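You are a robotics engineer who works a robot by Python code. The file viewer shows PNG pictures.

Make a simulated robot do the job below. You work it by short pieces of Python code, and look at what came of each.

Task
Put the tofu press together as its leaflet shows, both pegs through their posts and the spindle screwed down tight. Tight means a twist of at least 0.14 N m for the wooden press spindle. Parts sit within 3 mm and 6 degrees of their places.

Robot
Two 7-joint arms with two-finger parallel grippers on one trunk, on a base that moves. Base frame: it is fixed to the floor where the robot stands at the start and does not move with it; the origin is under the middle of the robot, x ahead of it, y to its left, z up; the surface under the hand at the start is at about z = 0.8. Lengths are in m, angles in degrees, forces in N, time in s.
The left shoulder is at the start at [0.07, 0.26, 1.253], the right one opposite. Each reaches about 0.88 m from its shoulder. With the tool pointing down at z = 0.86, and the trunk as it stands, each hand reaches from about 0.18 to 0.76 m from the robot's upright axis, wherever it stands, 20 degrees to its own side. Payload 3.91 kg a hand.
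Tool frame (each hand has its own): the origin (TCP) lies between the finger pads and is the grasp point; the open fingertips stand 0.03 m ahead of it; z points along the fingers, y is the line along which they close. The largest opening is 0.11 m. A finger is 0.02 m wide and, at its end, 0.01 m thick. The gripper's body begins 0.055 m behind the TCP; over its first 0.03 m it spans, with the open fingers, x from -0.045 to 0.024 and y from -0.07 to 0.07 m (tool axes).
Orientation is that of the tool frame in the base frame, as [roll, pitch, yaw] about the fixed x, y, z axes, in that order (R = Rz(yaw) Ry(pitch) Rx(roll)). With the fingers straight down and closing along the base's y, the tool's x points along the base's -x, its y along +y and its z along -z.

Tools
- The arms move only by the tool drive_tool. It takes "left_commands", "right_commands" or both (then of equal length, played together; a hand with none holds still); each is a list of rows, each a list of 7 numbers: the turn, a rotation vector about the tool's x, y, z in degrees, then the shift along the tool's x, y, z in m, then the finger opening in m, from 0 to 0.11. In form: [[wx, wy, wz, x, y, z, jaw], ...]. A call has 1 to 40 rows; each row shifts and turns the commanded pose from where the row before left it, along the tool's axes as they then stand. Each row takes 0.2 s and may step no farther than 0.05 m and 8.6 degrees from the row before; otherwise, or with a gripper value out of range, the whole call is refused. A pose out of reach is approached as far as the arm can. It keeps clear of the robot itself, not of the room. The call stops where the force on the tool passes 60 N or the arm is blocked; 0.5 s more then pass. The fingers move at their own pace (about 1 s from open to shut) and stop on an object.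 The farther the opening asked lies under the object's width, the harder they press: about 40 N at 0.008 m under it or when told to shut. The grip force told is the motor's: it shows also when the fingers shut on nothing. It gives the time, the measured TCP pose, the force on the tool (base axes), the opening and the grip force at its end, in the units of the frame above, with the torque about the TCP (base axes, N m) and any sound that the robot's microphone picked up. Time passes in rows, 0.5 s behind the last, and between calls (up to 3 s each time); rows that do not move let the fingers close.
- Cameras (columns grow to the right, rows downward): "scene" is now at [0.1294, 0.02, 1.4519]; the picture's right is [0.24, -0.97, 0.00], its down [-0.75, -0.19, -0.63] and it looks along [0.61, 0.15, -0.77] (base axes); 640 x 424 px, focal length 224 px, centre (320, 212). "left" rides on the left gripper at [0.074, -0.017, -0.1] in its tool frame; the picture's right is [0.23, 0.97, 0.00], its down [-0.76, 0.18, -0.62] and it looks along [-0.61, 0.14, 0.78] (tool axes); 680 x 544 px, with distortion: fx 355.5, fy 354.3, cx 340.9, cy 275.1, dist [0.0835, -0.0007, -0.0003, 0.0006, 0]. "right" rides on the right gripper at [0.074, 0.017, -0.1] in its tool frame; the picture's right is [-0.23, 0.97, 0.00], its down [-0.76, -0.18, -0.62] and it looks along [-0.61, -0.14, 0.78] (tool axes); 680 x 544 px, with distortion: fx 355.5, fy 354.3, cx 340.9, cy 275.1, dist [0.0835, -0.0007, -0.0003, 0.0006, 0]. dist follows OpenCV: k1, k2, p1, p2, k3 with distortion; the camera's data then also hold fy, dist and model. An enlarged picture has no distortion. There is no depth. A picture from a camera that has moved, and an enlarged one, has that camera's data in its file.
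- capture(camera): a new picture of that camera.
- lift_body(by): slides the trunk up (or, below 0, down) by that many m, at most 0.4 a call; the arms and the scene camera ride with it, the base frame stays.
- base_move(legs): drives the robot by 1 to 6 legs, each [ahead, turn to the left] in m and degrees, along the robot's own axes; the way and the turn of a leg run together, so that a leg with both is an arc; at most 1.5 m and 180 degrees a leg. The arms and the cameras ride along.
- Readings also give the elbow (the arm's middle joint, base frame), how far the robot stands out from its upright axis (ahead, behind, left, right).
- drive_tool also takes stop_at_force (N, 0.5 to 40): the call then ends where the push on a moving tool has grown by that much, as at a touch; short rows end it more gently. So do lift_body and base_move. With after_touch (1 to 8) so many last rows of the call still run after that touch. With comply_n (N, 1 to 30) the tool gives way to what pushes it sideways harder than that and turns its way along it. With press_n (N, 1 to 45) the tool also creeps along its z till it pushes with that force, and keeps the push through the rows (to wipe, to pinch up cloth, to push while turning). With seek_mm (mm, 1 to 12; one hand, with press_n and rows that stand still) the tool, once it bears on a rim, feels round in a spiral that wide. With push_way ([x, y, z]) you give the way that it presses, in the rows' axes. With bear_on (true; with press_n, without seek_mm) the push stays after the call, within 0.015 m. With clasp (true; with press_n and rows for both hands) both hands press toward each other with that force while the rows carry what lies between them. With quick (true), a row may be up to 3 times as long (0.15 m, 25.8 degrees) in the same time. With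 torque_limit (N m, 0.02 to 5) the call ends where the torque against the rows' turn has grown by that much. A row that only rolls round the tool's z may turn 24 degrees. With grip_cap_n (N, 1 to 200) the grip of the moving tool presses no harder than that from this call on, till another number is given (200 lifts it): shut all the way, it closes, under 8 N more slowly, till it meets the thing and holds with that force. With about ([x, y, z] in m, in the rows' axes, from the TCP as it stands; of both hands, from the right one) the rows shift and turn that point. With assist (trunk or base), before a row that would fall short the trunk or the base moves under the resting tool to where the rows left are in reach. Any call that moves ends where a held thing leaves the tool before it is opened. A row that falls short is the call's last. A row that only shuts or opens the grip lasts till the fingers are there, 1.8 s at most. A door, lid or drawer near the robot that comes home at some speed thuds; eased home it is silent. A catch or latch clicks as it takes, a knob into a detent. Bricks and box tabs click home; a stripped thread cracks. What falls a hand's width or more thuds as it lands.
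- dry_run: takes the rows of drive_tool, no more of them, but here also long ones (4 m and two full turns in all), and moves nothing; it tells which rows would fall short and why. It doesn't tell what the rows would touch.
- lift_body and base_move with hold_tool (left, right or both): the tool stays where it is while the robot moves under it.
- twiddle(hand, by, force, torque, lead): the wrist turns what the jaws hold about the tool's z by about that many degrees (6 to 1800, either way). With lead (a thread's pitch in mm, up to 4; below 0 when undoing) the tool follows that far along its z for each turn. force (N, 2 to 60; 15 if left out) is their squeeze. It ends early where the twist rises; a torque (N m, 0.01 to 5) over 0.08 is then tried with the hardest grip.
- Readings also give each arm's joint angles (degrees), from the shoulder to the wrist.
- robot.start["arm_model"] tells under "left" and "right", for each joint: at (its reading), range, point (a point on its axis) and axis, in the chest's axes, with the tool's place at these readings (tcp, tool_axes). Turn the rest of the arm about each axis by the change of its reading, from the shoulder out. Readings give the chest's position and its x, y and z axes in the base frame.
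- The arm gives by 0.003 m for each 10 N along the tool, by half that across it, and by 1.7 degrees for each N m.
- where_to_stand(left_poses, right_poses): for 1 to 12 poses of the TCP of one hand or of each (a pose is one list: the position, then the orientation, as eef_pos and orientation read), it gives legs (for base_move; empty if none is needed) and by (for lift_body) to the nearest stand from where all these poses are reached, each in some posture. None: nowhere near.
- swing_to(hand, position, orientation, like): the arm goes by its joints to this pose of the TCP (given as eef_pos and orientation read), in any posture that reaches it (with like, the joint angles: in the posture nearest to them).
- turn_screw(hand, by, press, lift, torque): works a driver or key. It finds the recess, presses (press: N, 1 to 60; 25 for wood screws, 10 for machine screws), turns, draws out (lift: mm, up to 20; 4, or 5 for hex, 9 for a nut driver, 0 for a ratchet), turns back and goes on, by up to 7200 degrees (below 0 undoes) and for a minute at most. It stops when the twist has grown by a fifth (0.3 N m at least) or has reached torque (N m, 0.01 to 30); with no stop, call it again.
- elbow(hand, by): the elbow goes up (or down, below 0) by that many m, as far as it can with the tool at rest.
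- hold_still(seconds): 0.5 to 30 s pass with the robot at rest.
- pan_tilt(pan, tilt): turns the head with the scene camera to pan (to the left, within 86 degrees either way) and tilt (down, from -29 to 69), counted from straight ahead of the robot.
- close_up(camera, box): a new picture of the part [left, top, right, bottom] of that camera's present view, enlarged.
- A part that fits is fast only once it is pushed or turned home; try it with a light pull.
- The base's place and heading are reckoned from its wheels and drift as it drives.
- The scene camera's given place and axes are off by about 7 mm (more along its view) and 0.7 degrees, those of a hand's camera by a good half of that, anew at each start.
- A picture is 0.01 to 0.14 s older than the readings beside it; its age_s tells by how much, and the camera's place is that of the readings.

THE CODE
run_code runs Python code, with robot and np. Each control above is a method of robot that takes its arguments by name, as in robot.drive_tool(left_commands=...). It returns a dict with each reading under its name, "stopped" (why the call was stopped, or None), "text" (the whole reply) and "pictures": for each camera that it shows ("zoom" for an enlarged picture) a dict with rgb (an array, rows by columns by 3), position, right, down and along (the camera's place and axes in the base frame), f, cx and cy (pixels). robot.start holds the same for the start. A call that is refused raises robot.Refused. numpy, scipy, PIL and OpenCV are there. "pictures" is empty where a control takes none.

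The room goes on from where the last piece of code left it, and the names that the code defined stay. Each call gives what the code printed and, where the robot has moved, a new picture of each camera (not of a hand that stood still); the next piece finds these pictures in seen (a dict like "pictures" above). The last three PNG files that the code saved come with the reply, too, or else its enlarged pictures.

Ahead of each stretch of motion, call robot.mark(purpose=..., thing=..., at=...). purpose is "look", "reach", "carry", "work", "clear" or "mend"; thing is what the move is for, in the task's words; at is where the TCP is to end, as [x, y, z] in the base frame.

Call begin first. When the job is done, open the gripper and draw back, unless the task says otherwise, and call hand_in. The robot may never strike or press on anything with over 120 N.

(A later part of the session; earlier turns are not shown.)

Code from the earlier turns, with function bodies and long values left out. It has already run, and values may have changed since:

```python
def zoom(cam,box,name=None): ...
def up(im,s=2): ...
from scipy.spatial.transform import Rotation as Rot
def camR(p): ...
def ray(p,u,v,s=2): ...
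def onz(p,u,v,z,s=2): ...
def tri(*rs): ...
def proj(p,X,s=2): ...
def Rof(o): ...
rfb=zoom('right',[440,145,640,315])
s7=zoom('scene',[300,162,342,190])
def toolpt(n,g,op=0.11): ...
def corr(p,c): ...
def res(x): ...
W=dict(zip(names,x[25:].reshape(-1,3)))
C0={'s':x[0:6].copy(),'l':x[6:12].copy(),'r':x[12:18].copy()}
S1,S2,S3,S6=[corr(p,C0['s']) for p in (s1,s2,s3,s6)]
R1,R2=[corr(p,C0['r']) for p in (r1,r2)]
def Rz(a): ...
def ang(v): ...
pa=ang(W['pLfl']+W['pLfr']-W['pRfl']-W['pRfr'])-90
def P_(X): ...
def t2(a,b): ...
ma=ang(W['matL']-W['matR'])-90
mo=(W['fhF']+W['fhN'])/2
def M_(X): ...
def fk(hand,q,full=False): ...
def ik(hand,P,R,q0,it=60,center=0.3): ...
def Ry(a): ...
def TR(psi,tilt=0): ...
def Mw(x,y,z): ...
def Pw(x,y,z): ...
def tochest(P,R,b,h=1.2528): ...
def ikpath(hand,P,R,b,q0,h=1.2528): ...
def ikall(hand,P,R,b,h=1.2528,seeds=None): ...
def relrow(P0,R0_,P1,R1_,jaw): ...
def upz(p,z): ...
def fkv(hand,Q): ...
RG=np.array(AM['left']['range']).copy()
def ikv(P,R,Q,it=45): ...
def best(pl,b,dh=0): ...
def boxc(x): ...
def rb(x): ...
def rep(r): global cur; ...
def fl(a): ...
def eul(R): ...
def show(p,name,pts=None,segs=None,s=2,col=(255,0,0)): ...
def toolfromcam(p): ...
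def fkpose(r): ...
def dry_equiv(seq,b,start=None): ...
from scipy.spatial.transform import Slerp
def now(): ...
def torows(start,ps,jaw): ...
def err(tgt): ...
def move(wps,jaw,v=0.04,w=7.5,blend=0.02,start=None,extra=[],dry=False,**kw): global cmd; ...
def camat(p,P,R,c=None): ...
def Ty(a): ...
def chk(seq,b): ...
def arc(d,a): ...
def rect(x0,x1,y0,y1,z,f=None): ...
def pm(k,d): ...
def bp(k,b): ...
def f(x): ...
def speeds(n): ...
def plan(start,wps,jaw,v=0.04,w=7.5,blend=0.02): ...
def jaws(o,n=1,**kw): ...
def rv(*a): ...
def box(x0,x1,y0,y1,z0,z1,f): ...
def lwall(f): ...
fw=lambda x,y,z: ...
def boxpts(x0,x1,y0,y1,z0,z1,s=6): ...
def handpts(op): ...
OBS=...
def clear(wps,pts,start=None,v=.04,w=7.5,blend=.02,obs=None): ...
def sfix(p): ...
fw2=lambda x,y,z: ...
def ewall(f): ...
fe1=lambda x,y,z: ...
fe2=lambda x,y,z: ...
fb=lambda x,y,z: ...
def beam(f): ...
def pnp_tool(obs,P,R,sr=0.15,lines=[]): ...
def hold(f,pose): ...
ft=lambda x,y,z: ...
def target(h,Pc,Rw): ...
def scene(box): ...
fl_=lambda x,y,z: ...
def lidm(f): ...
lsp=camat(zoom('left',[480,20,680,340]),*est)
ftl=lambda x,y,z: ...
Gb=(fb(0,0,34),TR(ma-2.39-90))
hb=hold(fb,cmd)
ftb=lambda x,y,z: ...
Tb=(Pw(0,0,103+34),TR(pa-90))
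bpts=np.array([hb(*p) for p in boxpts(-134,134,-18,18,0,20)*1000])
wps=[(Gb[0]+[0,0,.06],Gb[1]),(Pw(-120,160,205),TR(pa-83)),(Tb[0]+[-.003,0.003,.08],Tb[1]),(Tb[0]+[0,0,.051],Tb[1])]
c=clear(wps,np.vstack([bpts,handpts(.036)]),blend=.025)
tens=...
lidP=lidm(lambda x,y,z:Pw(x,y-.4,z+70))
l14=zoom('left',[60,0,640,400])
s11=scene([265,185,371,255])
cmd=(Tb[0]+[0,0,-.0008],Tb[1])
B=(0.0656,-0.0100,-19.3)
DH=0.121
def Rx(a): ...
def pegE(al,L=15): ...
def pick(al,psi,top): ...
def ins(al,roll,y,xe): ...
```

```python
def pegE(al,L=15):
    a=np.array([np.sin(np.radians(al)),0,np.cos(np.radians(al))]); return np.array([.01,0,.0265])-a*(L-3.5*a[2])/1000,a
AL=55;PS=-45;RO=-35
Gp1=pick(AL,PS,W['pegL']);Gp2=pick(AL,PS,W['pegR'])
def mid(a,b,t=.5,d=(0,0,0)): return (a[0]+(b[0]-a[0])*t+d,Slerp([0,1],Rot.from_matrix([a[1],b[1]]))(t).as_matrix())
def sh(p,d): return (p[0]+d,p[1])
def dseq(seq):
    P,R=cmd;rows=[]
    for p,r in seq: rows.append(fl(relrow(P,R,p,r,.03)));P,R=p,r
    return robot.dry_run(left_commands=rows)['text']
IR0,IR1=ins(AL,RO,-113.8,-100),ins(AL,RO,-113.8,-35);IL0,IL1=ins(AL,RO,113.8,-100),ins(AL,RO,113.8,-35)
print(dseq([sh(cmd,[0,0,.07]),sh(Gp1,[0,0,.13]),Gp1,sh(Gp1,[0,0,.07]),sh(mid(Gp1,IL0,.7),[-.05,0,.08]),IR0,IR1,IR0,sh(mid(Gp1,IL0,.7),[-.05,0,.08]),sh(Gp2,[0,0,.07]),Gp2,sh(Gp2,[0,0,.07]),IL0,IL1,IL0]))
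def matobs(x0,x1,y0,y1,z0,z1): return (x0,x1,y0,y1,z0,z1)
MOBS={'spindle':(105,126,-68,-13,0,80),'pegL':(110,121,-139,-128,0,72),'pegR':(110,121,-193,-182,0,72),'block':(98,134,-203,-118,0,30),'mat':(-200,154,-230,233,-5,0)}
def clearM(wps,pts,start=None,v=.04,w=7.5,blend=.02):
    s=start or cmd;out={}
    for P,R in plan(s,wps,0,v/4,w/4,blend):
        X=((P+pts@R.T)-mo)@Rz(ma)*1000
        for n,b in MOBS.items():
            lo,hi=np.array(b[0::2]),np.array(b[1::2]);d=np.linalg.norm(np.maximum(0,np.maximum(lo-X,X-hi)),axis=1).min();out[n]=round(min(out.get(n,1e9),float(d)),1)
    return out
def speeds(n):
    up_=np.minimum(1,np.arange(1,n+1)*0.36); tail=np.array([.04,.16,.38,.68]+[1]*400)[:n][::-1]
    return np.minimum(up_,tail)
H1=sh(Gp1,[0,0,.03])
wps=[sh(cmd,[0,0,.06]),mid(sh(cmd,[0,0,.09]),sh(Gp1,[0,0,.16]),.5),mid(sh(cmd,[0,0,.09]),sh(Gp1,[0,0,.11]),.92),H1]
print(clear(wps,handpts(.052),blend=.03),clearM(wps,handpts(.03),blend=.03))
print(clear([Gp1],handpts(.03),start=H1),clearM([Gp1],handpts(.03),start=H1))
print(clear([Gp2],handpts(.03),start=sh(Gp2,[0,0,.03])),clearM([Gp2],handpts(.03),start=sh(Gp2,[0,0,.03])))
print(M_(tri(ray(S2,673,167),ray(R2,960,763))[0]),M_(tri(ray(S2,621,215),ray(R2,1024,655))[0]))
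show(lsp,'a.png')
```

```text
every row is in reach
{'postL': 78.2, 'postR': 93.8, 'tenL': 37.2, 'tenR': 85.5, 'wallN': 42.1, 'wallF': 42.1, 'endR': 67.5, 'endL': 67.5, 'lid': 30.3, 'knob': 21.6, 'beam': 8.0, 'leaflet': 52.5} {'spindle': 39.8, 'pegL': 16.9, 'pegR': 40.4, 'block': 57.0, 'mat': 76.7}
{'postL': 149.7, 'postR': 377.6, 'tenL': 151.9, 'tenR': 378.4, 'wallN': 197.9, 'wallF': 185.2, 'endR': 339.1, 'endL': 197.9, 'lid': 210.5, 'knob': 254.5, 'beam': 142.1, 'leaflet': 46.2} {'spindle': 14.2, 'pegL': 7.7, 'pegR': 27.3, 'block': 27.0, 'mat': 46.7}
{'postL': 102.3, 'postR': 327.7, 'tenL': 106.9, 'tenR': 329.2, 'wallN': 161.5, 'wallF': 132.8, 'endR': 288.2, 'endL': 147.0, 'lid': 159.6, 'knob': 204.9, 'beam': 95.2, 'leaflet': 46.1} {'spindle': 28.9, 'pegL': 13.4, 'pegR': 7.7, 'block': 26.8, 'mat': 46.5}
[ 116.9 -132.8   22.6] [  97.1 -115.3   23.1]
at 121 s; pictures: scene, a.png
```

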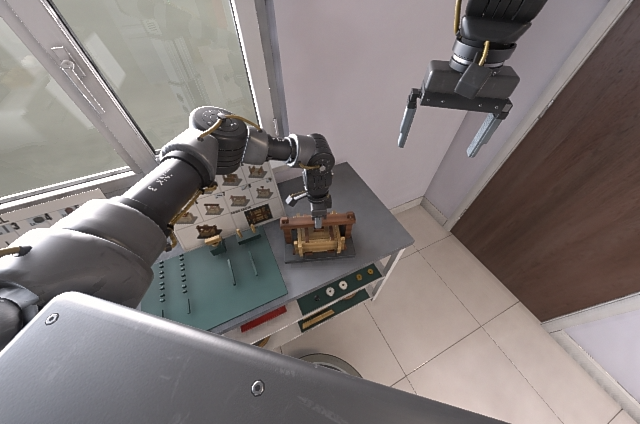

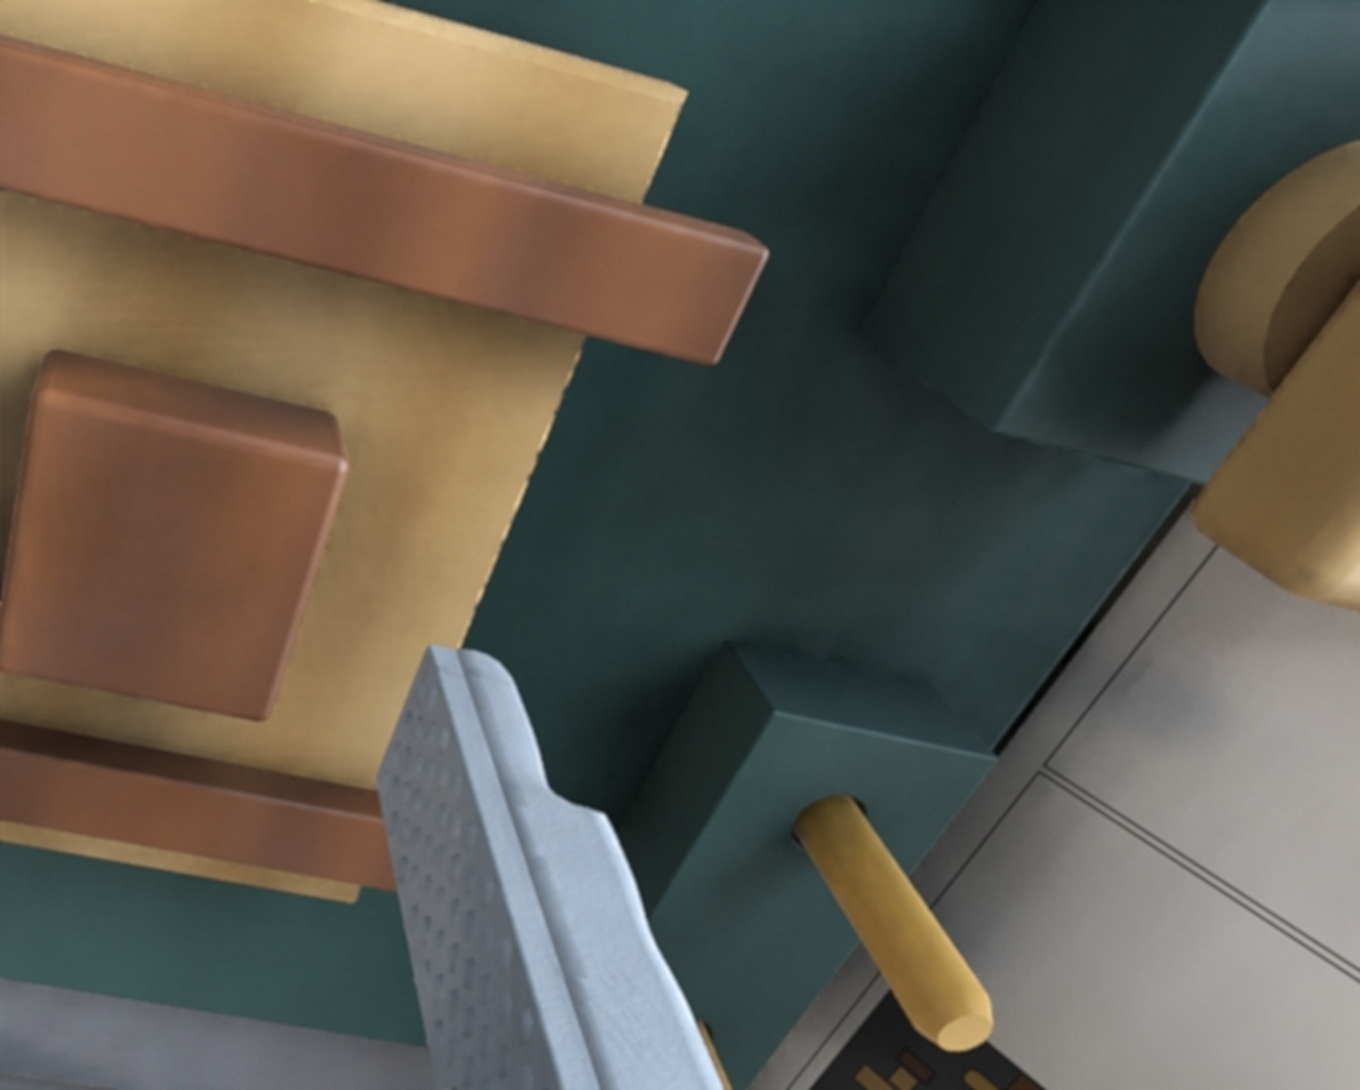

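```python
PS=-37
Gp1=pick(AL,PS,W['pegL']);Gp2=pick(AL,PS,W['pegR']);H1=sh(Gp1,[0,0,.025])
print(dseq([sh(cmd,[0,0,.07]),sh(Gp1,[0,0,.13]),Gp1,sh(Gp1,[0,0,.07]),sh(mid(Gp1,IL0,.7),[-.05,0,.08]),IR0,IR1,IR0,sh(mid(Gp1,IL0,.7),[-.05,0,.08]),sh(Gp2,[0,0,.07]),Gp2,sh(Gp2,[0,0,.07]),IL0,IL1,IL0]))
wps=[sh(cmd,[0,0,.06]),mid(sh(cmd,[0,0,.09]),sh(Gp1,[0,0,.16]),.5),mid(sh(cmd,[0,0,.09]),sh(Gp1,[0,0,.09]),.94),H1]
print(clear(wps,handpts(.052),blend=.03),clearM(wps+[Gp1],handpts(.028),blend=.03))
robot.mark(purpose='clear',thing='beam',at=fl(cmd[0]+[0,0,.06]))
jaws(0.052)
robot.mark(purpose='reach',thing='first peg',at=fl(Gp1[0]))
move(wps,lambda i,n:0.052 if i<5 else 0.028,blend=.03)
def cyl(A,Bq,r,n=16):
    a=(Bq-A)/np.linalg.norm(Bq-A);u=np.cross(a,[.3,.5,.8]);u/=np.linalg.norm(u);v=np.cross(a,u);t=np.arange(n+1)*2*np.pi/n
    c=r*(np.cos(t)[:,None]*u+np.sin(t)[:,None]*v)
    return [(A+c[i],A+c[i+1]) for i in range(n)]+[(Bq+c[i],Bq+c[i+1]) for i in range(n)]+[(A,Bq)]
l12=zoom('left',[170,20,520,300]); show(camat(l12,*cmd),'a.png',None,cyl(W['pegL'],W['pegL']-[0,0,.049],.0047)+cyl(W['pegR'],W['pegR']-[0,0,.049],.0047))
s11=scene([265,185,371,255]); show(s11,'c.png')
```

```text
every row is in reach
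{'postL': 78.1, 'postR': 93.8, 'tenL': 37.0, 'tenR': 85.6, 'wallN': 42.1, 'wallF': 42.1, 'endR': 67.6, 'endL': 67.6, 'lid': 30.3, 'knob': 21.7, 'beam': 8.0, 'leaflet': 51.8} {'spindle': 14.2, 'pegL': 6.2, 'pegR': 24.4, 'block': 27.0, 'mat': 46.7}
t 121.2 pos [0.6656, -0.0604, 0.9619] ori [-179.9, 0.0, 91.0] F [0.3, -0.2, 0.8] T [-0.02, -0.01, -0.01] open 0.0514 grip 0.0 q [84.9, 11.7, -114.7, 70.4, -64.1, 3.7, 80.6] elb [0.5862, 0.1367, 1.3268] stopped None
["left joints allow a turn about the tool's z of: [270.0, -100.0]"]
t 125.0 pos [0.6794, 0.2526, 0.9153] ori [-179.8, 55.0, 143.1] F [0.6, -0.6, 0.3] T [0.03, 0.01, 0.02] open 0.0276 grip 0.0 q [49.5, 69.2, -110.6, 96.1, 24.9, -11.5, 75.4] elb [0.4382, 0.5013, 1.2626] stopped None
["left joints allow a turn about the tool's z of: [250.0, -100.0]"]
  tool err mm [-0.16 -0.15  1.16] deg [-0.07  0.07 -0.03]
at 125 s; pictures: scene, left, a.png, c.png
```

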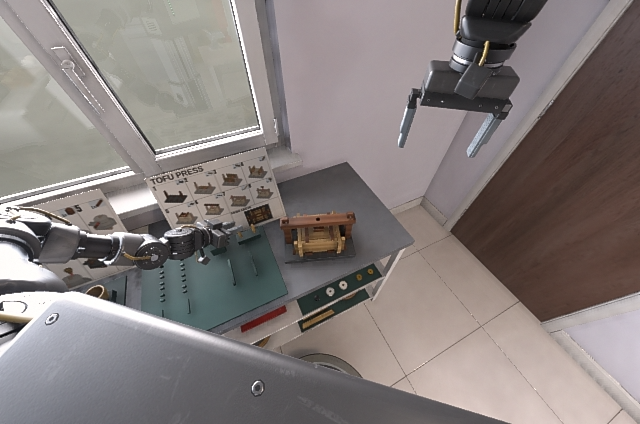

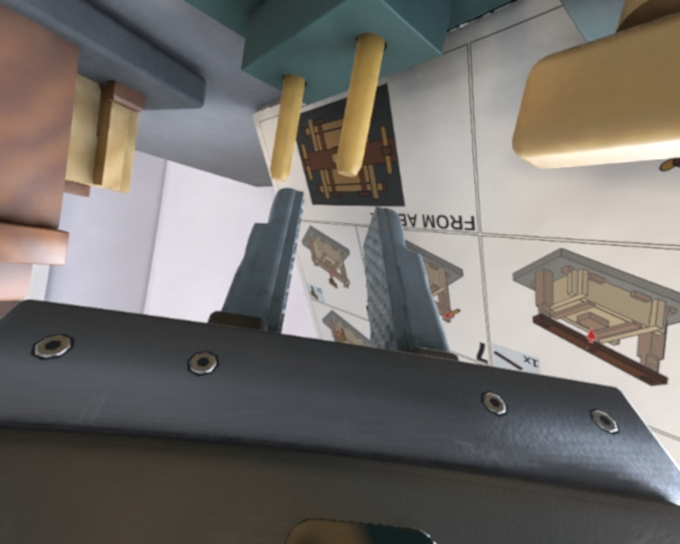

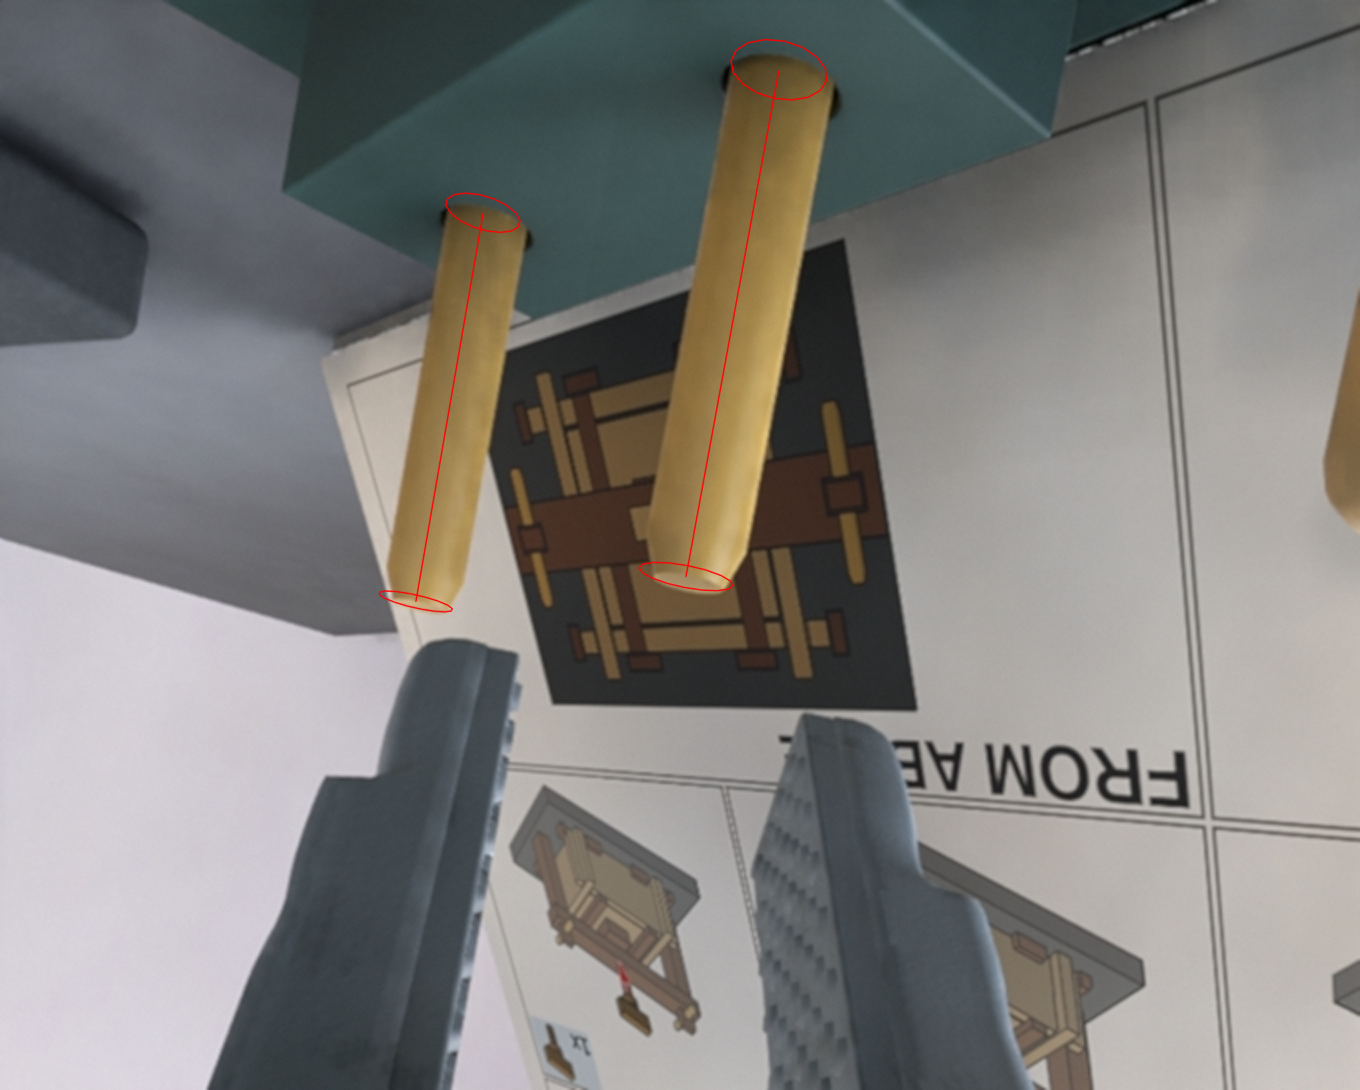

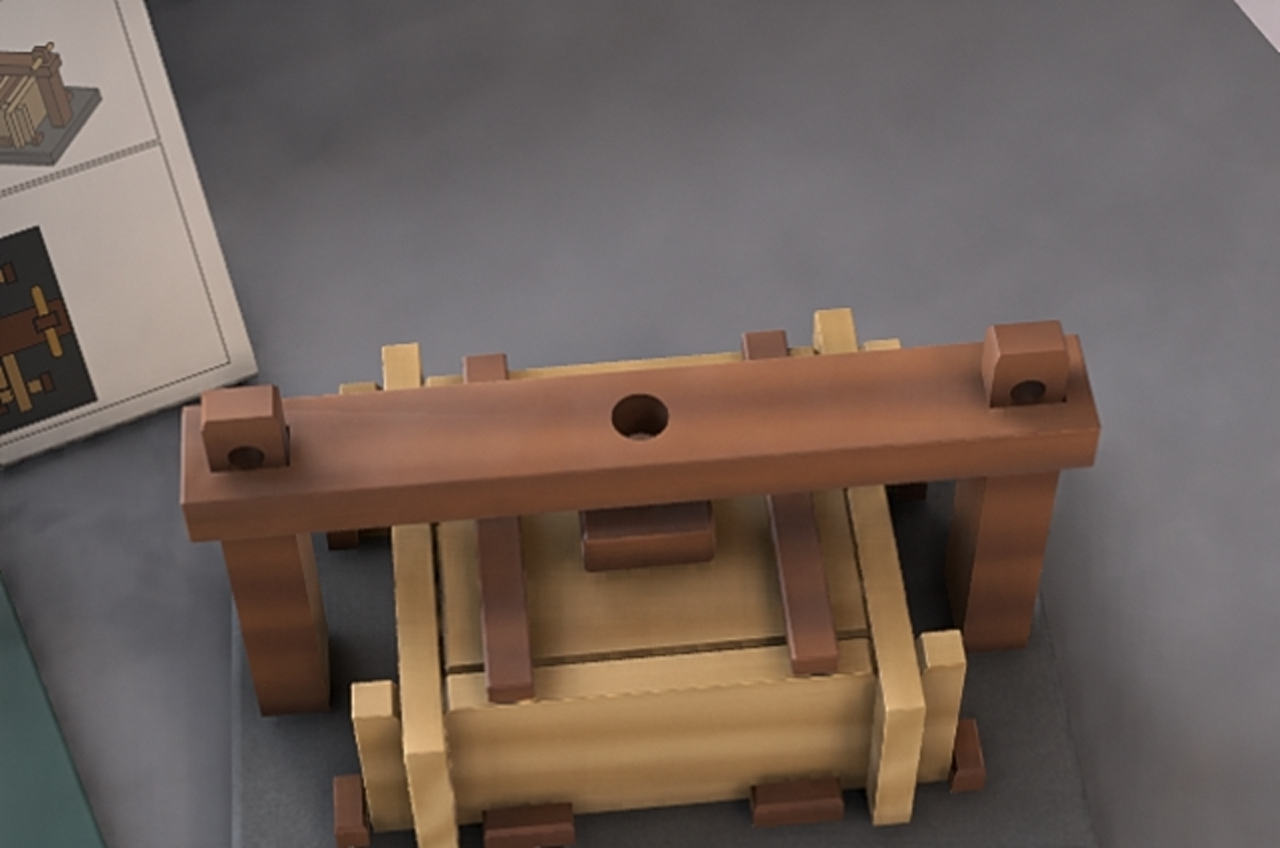

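```python
S7=corr(s7,C0['s']);RFB=corr(rfb,C0['r'])
LF={'tl':tri(ray(S7,283,195),ray(RFB,1107,465))[0],'bl':tri(ray(S7,321,702),ray(RFB,946,241))[0]}
BK={'FL':tri(ray(S2,615,127),ray(lsp,994,757))[0],'NR':tri(ray(S2,903,192),ray(R2,649,852))[0],'NL':tri(ray(S2,621,215),ray(R2,1024,655),ray(lsp,776,712))[0]}
print({k:M_(v) for k,v in BK.items()})
est=pnp_tool([(l12,W['pegL'],(692,583)),(l12,W['pegR'],(420,604)),(l12,LF['tl'],(917,710)),(l12,LF['bl'],(844,238)),(l12,BK['FL'],(1050,136)),(l12,BK['NR'],(283,189))],*cmd)
est=(cmd[0]+(est[0]-cmd[0])*.7,cmd[1])
r=move([sh(Gp1,[0,0,-.001])],0.022,v=0.01,start=est)
jaws(0.0,2)
l13=zoom('left',[170,20,520,300]); show(camat(l13,*cmd),'a.png',list(LF.values())+list(BK.values()),cyl(W['pegL'],W['pegL']-[0,0,.047],.005)+cyl(W['pegR'],W['pegR']-[0,0,.047],.005))
```

```text
{'FL': array([ 133.7, -115.2,   25.5]), 'NR': array([  94.8, -204.8,   25.7]), 'NL': array([  96.3, -115.6,   24.1])}
  pnp d mm [-1.01  0.04  0.26] deg [-0.17  0.35  0.38] rms 5.38
t 126.5 pos [0.6815, 0.252, 0.8866] ori [-179.8, 55.1, 143.2] F [-0.1, -0.4, -0.8] T [-0.01, -0.04, 0.01] open 0.0218 grip 0.1 q [46.3, 65.9, -110.2, 90.9, 27.4, -9.9, 76.0] elb [0.4457, 0.4882, 1.2441] stopped None
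["left joints allow a turn about the tool's z of: [260.0, -100.0]"]
  tool err mm [-0.41 -2.4  -0.18] deg [-0.2   0.01 -0.17]
t 127.5 pos [0.6816, 0.2522, 0.8864] ori [-179.8, 55.1, 143.2] F [1.0, 1.1, 0.3] T [0.0, -0.05, 0.0] open 0.0088 grip 39.7 q [46.2, 65.8, -110.2, 90.8, 27.4, -9.9, 76.0] elb [0.4457, 0.4882, 1.2441] stopped None
["left joints allow a turn about the tool's z of: [260.0, -100.0]"]
at 128 s; pictures: scene, left, a.png
```

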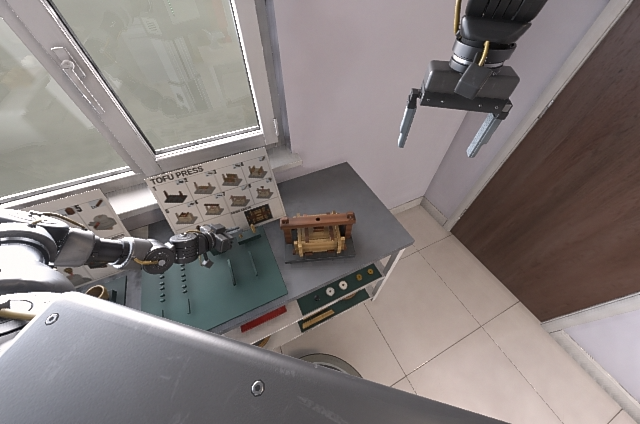

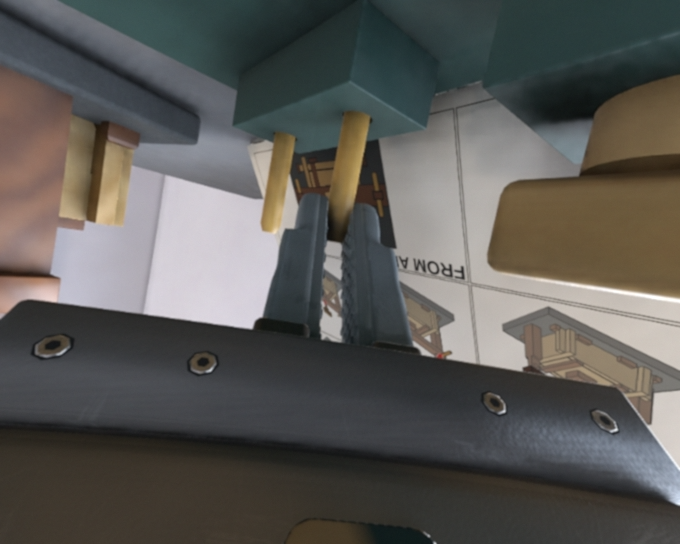

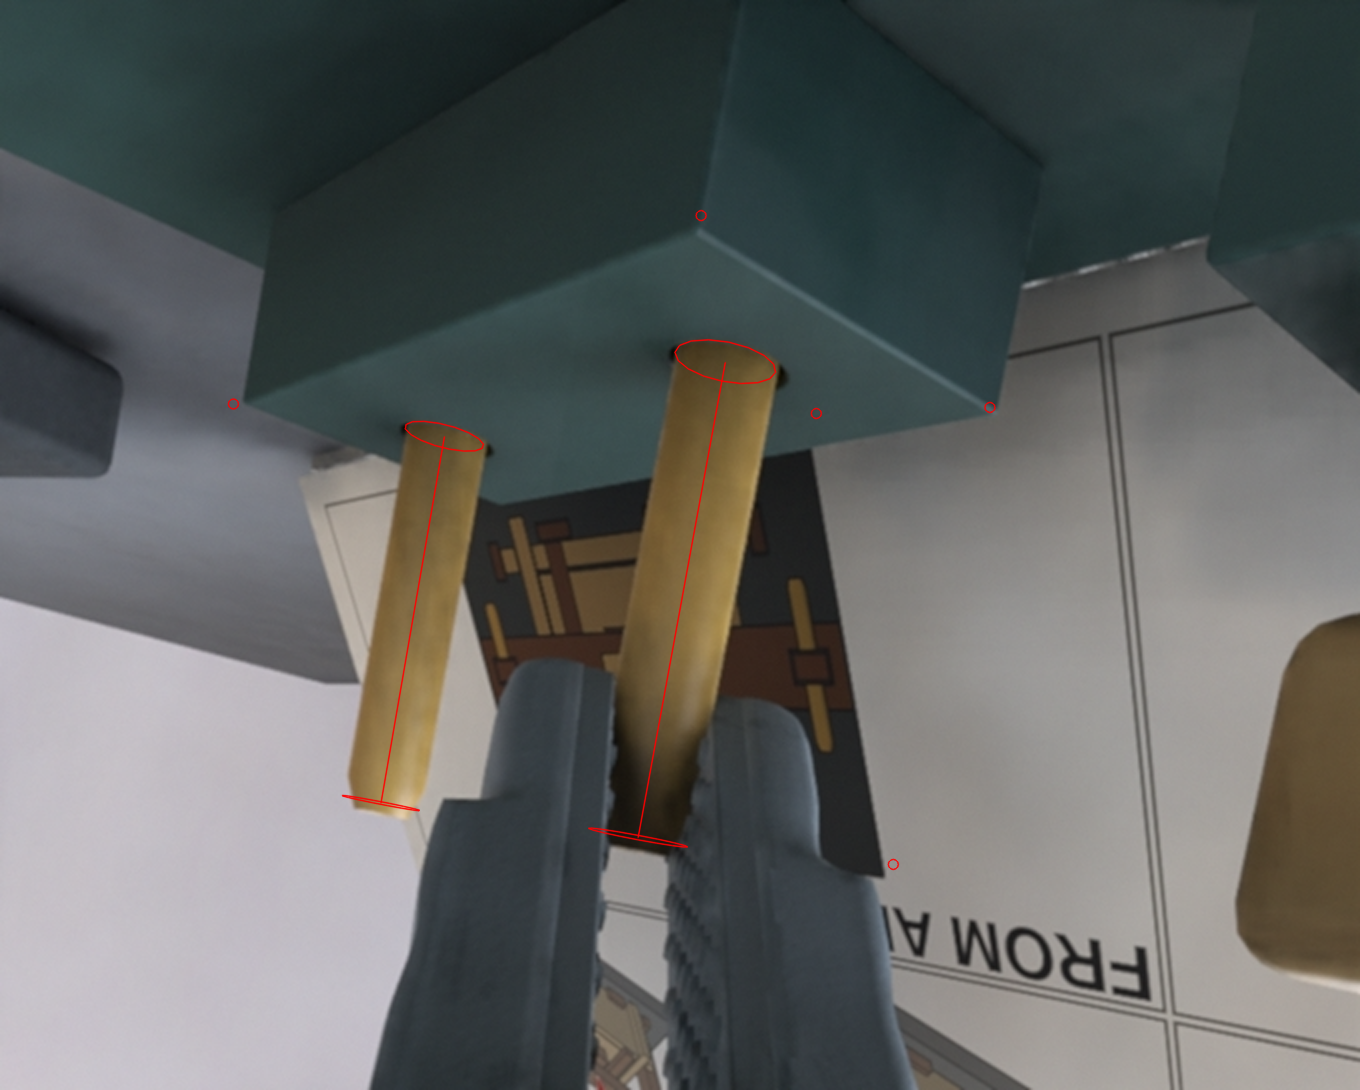

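```python
lsp2=camat(zoom('left',[440,40,680,330]),*cmd)
def insE(E,al,roll,y,xe,z=128.5):
    R=Rz(pa)@Rx(roll)@TR(-180,al-90);return Pw(xe,y,z)-R@E,R
E1,a1=pegE(AL,17.3)
ppts=np.array([E1+a1*t+d for t in np.linspace(0,.072,13) for d in (np.array([0,.005,0]),np.array([0,-.005,0]),np.cross(a1,[0,.005,0]),np.cross(a1,[0,-.005,0]))])
H=insE(E1,AL,RO,-113.8,-86,132.5)
A=insE(E1,AL,RO,-113.8,-125,145)
wps=[sh(cmd,[0,0,.075]),(Pw(-110,160,200),mid(cmd,A,.6)[1]),(A[0]+[0,.05,.015],A[1]),A,H]
c=clear(wps,np.vstack([ppts,handpts(.01)]),blend=.025,v=.035);print(c,clearM(wps,handpts(.01),blend=.025,v=.035))
robot.mark(purpose='carry',thing='first peg through the right post',at=fl(insE(E1,AL,RO,-113.8,-36)[0]))
if c['beam']>3 and c['tenL']>15: move(wps,0.0,blend=.025,v=.035)
def holes(y): return cyl(Pw(-6.7,y,128.5),Pw(-6.69,y,128.5),.0054)
def pegm(E,a,L=.072): return cyl(cmd[0]+cmd[1]@E,cmd[0]+cmd[1]@(E+a*L),.005)
beamP=beam(lambda x,y,z:Pw(y,x,z+103))
l14=zoom('left',[220,0,540,256]); show(camat(l14,*cmd),'a.png',None,holes(-113.8)+pegm(E1,a1)+tens[8:12]+beamP)
s11=scene([325,200,385,240]); show(s11,'c.png',None,holes(-113.8)+pegm(E1,a1)+tens[8:12])
```

```text
{'postL': 56.5, 'postR': 25.4, 'tenL': 37.6, 'tenR': 7.3, 'wallN': 51.3, 'wallF': 89.2, 'endR': 54.4, 'endL': 82.7, 'lid': 57.8, 'knob': 70.9, 'beam': 5.4, 'leaflet': 37.0} {'spindle': 16.4, 'pegL': 0.0, 'pegR': 28.3, 'block': 29.1, 'mat': 48.8}
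t 133.2 pos [0.5739, -0.167, 0.97] ori [139.3, -27.7, 23.0] F [-0.5, -0.5, 0.0] T [0.03, 0.01, -0.01] open 0.0084 grip 39.8 q [61.3, 19.0, -99.1, 104.3, -25.2, -66.9, -17.3] elb [0.5499, 0.1983, 1.1942] stopped None
["left joints allow a turn about the tool's z of: [210.0, -220.0]"]
  tool err mm [ 0.81 -0.94 -1.43] deg [-0.17  0.3   0.05]
at 133 s; pictures: scene, left, a.png, c.png
```

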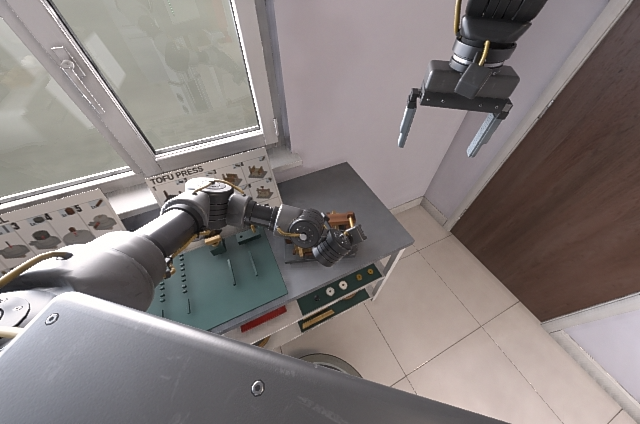

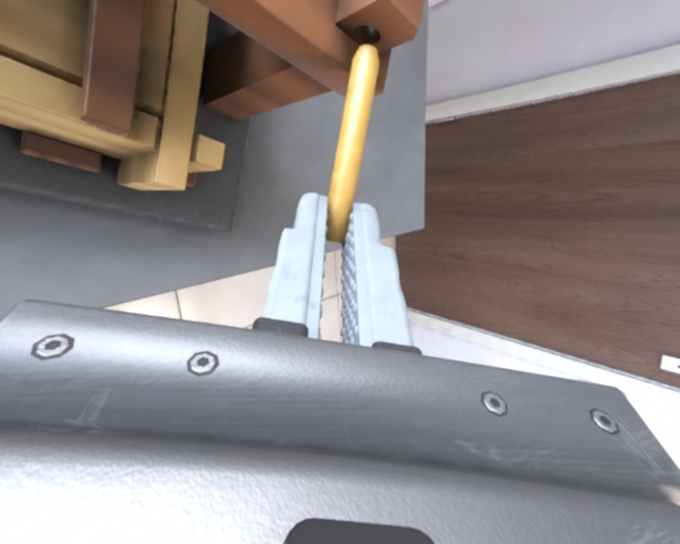

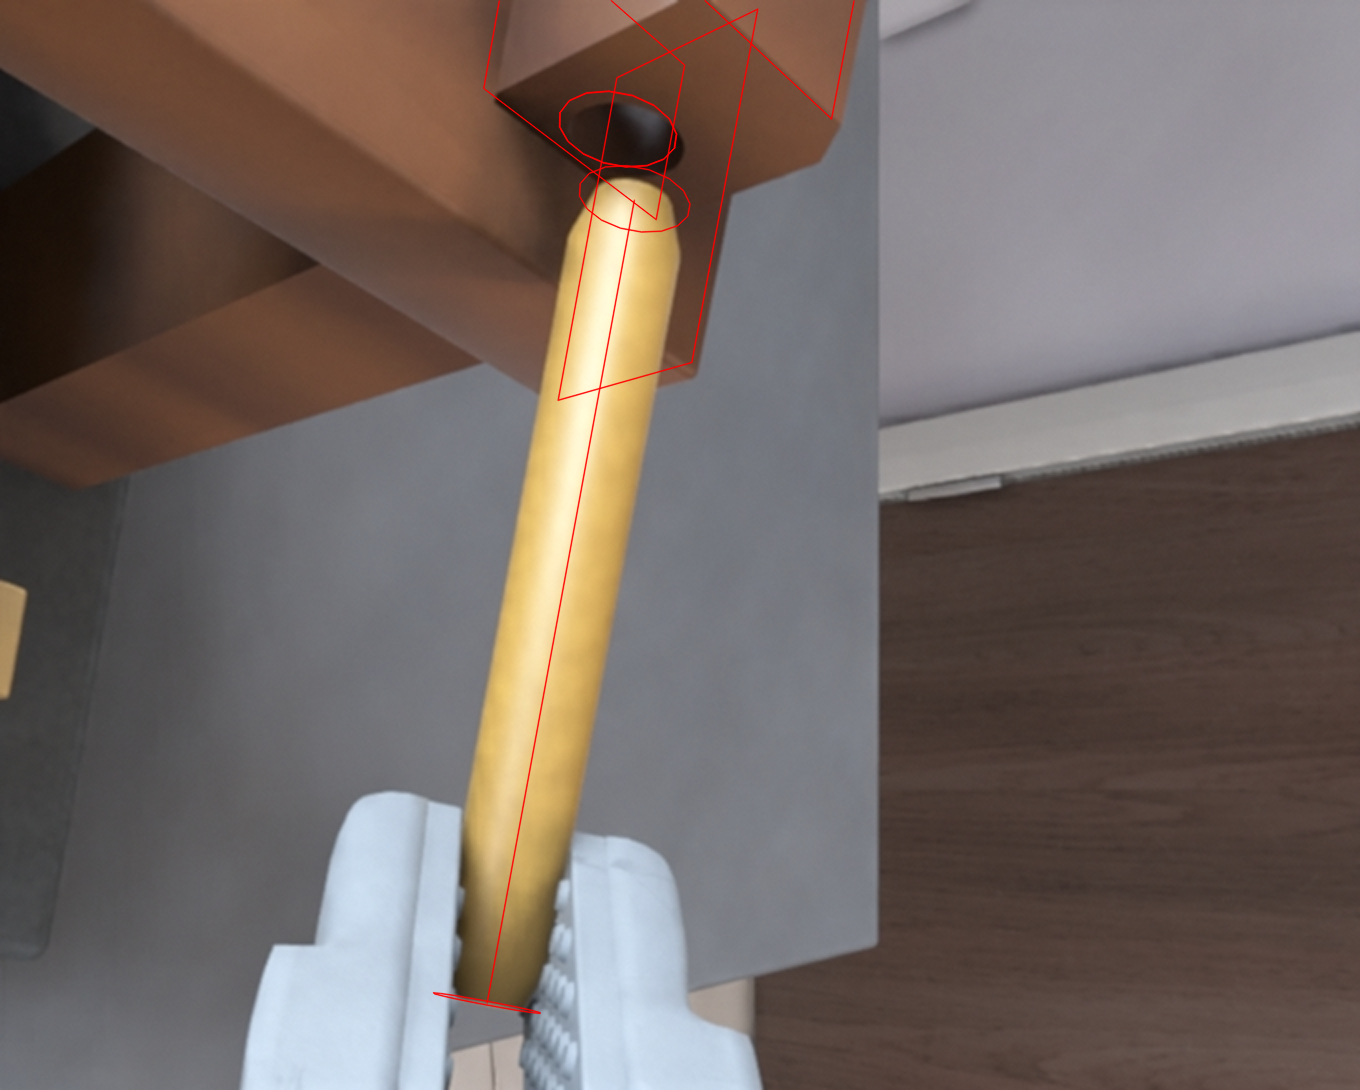

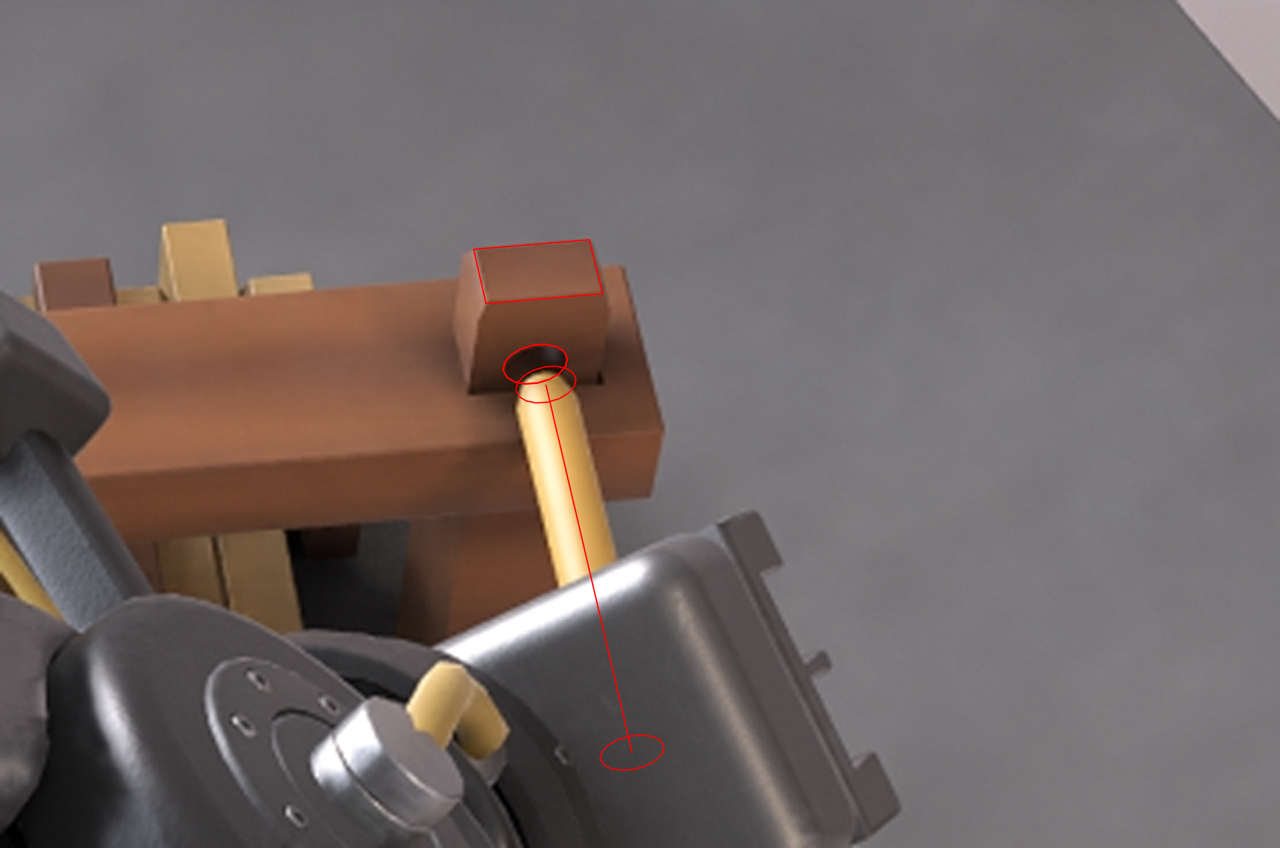

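```python
l15=zoom('left',[310,0,430,96]); show(l15,'a.png')
s12=scene([337,211,367,231]); show(s12,'b.png')
l16=zoom('left',[60,30,300,222]); show(camat(l16,*cmd),'c.png',None,lidP+rect(-75.8,75.8,-64.8,-76.4,70)+rect(-61.5,-49.9,-79,-90.6,70))
```

```text
at 133 s; pictures: a.png, b.png, c.png
```

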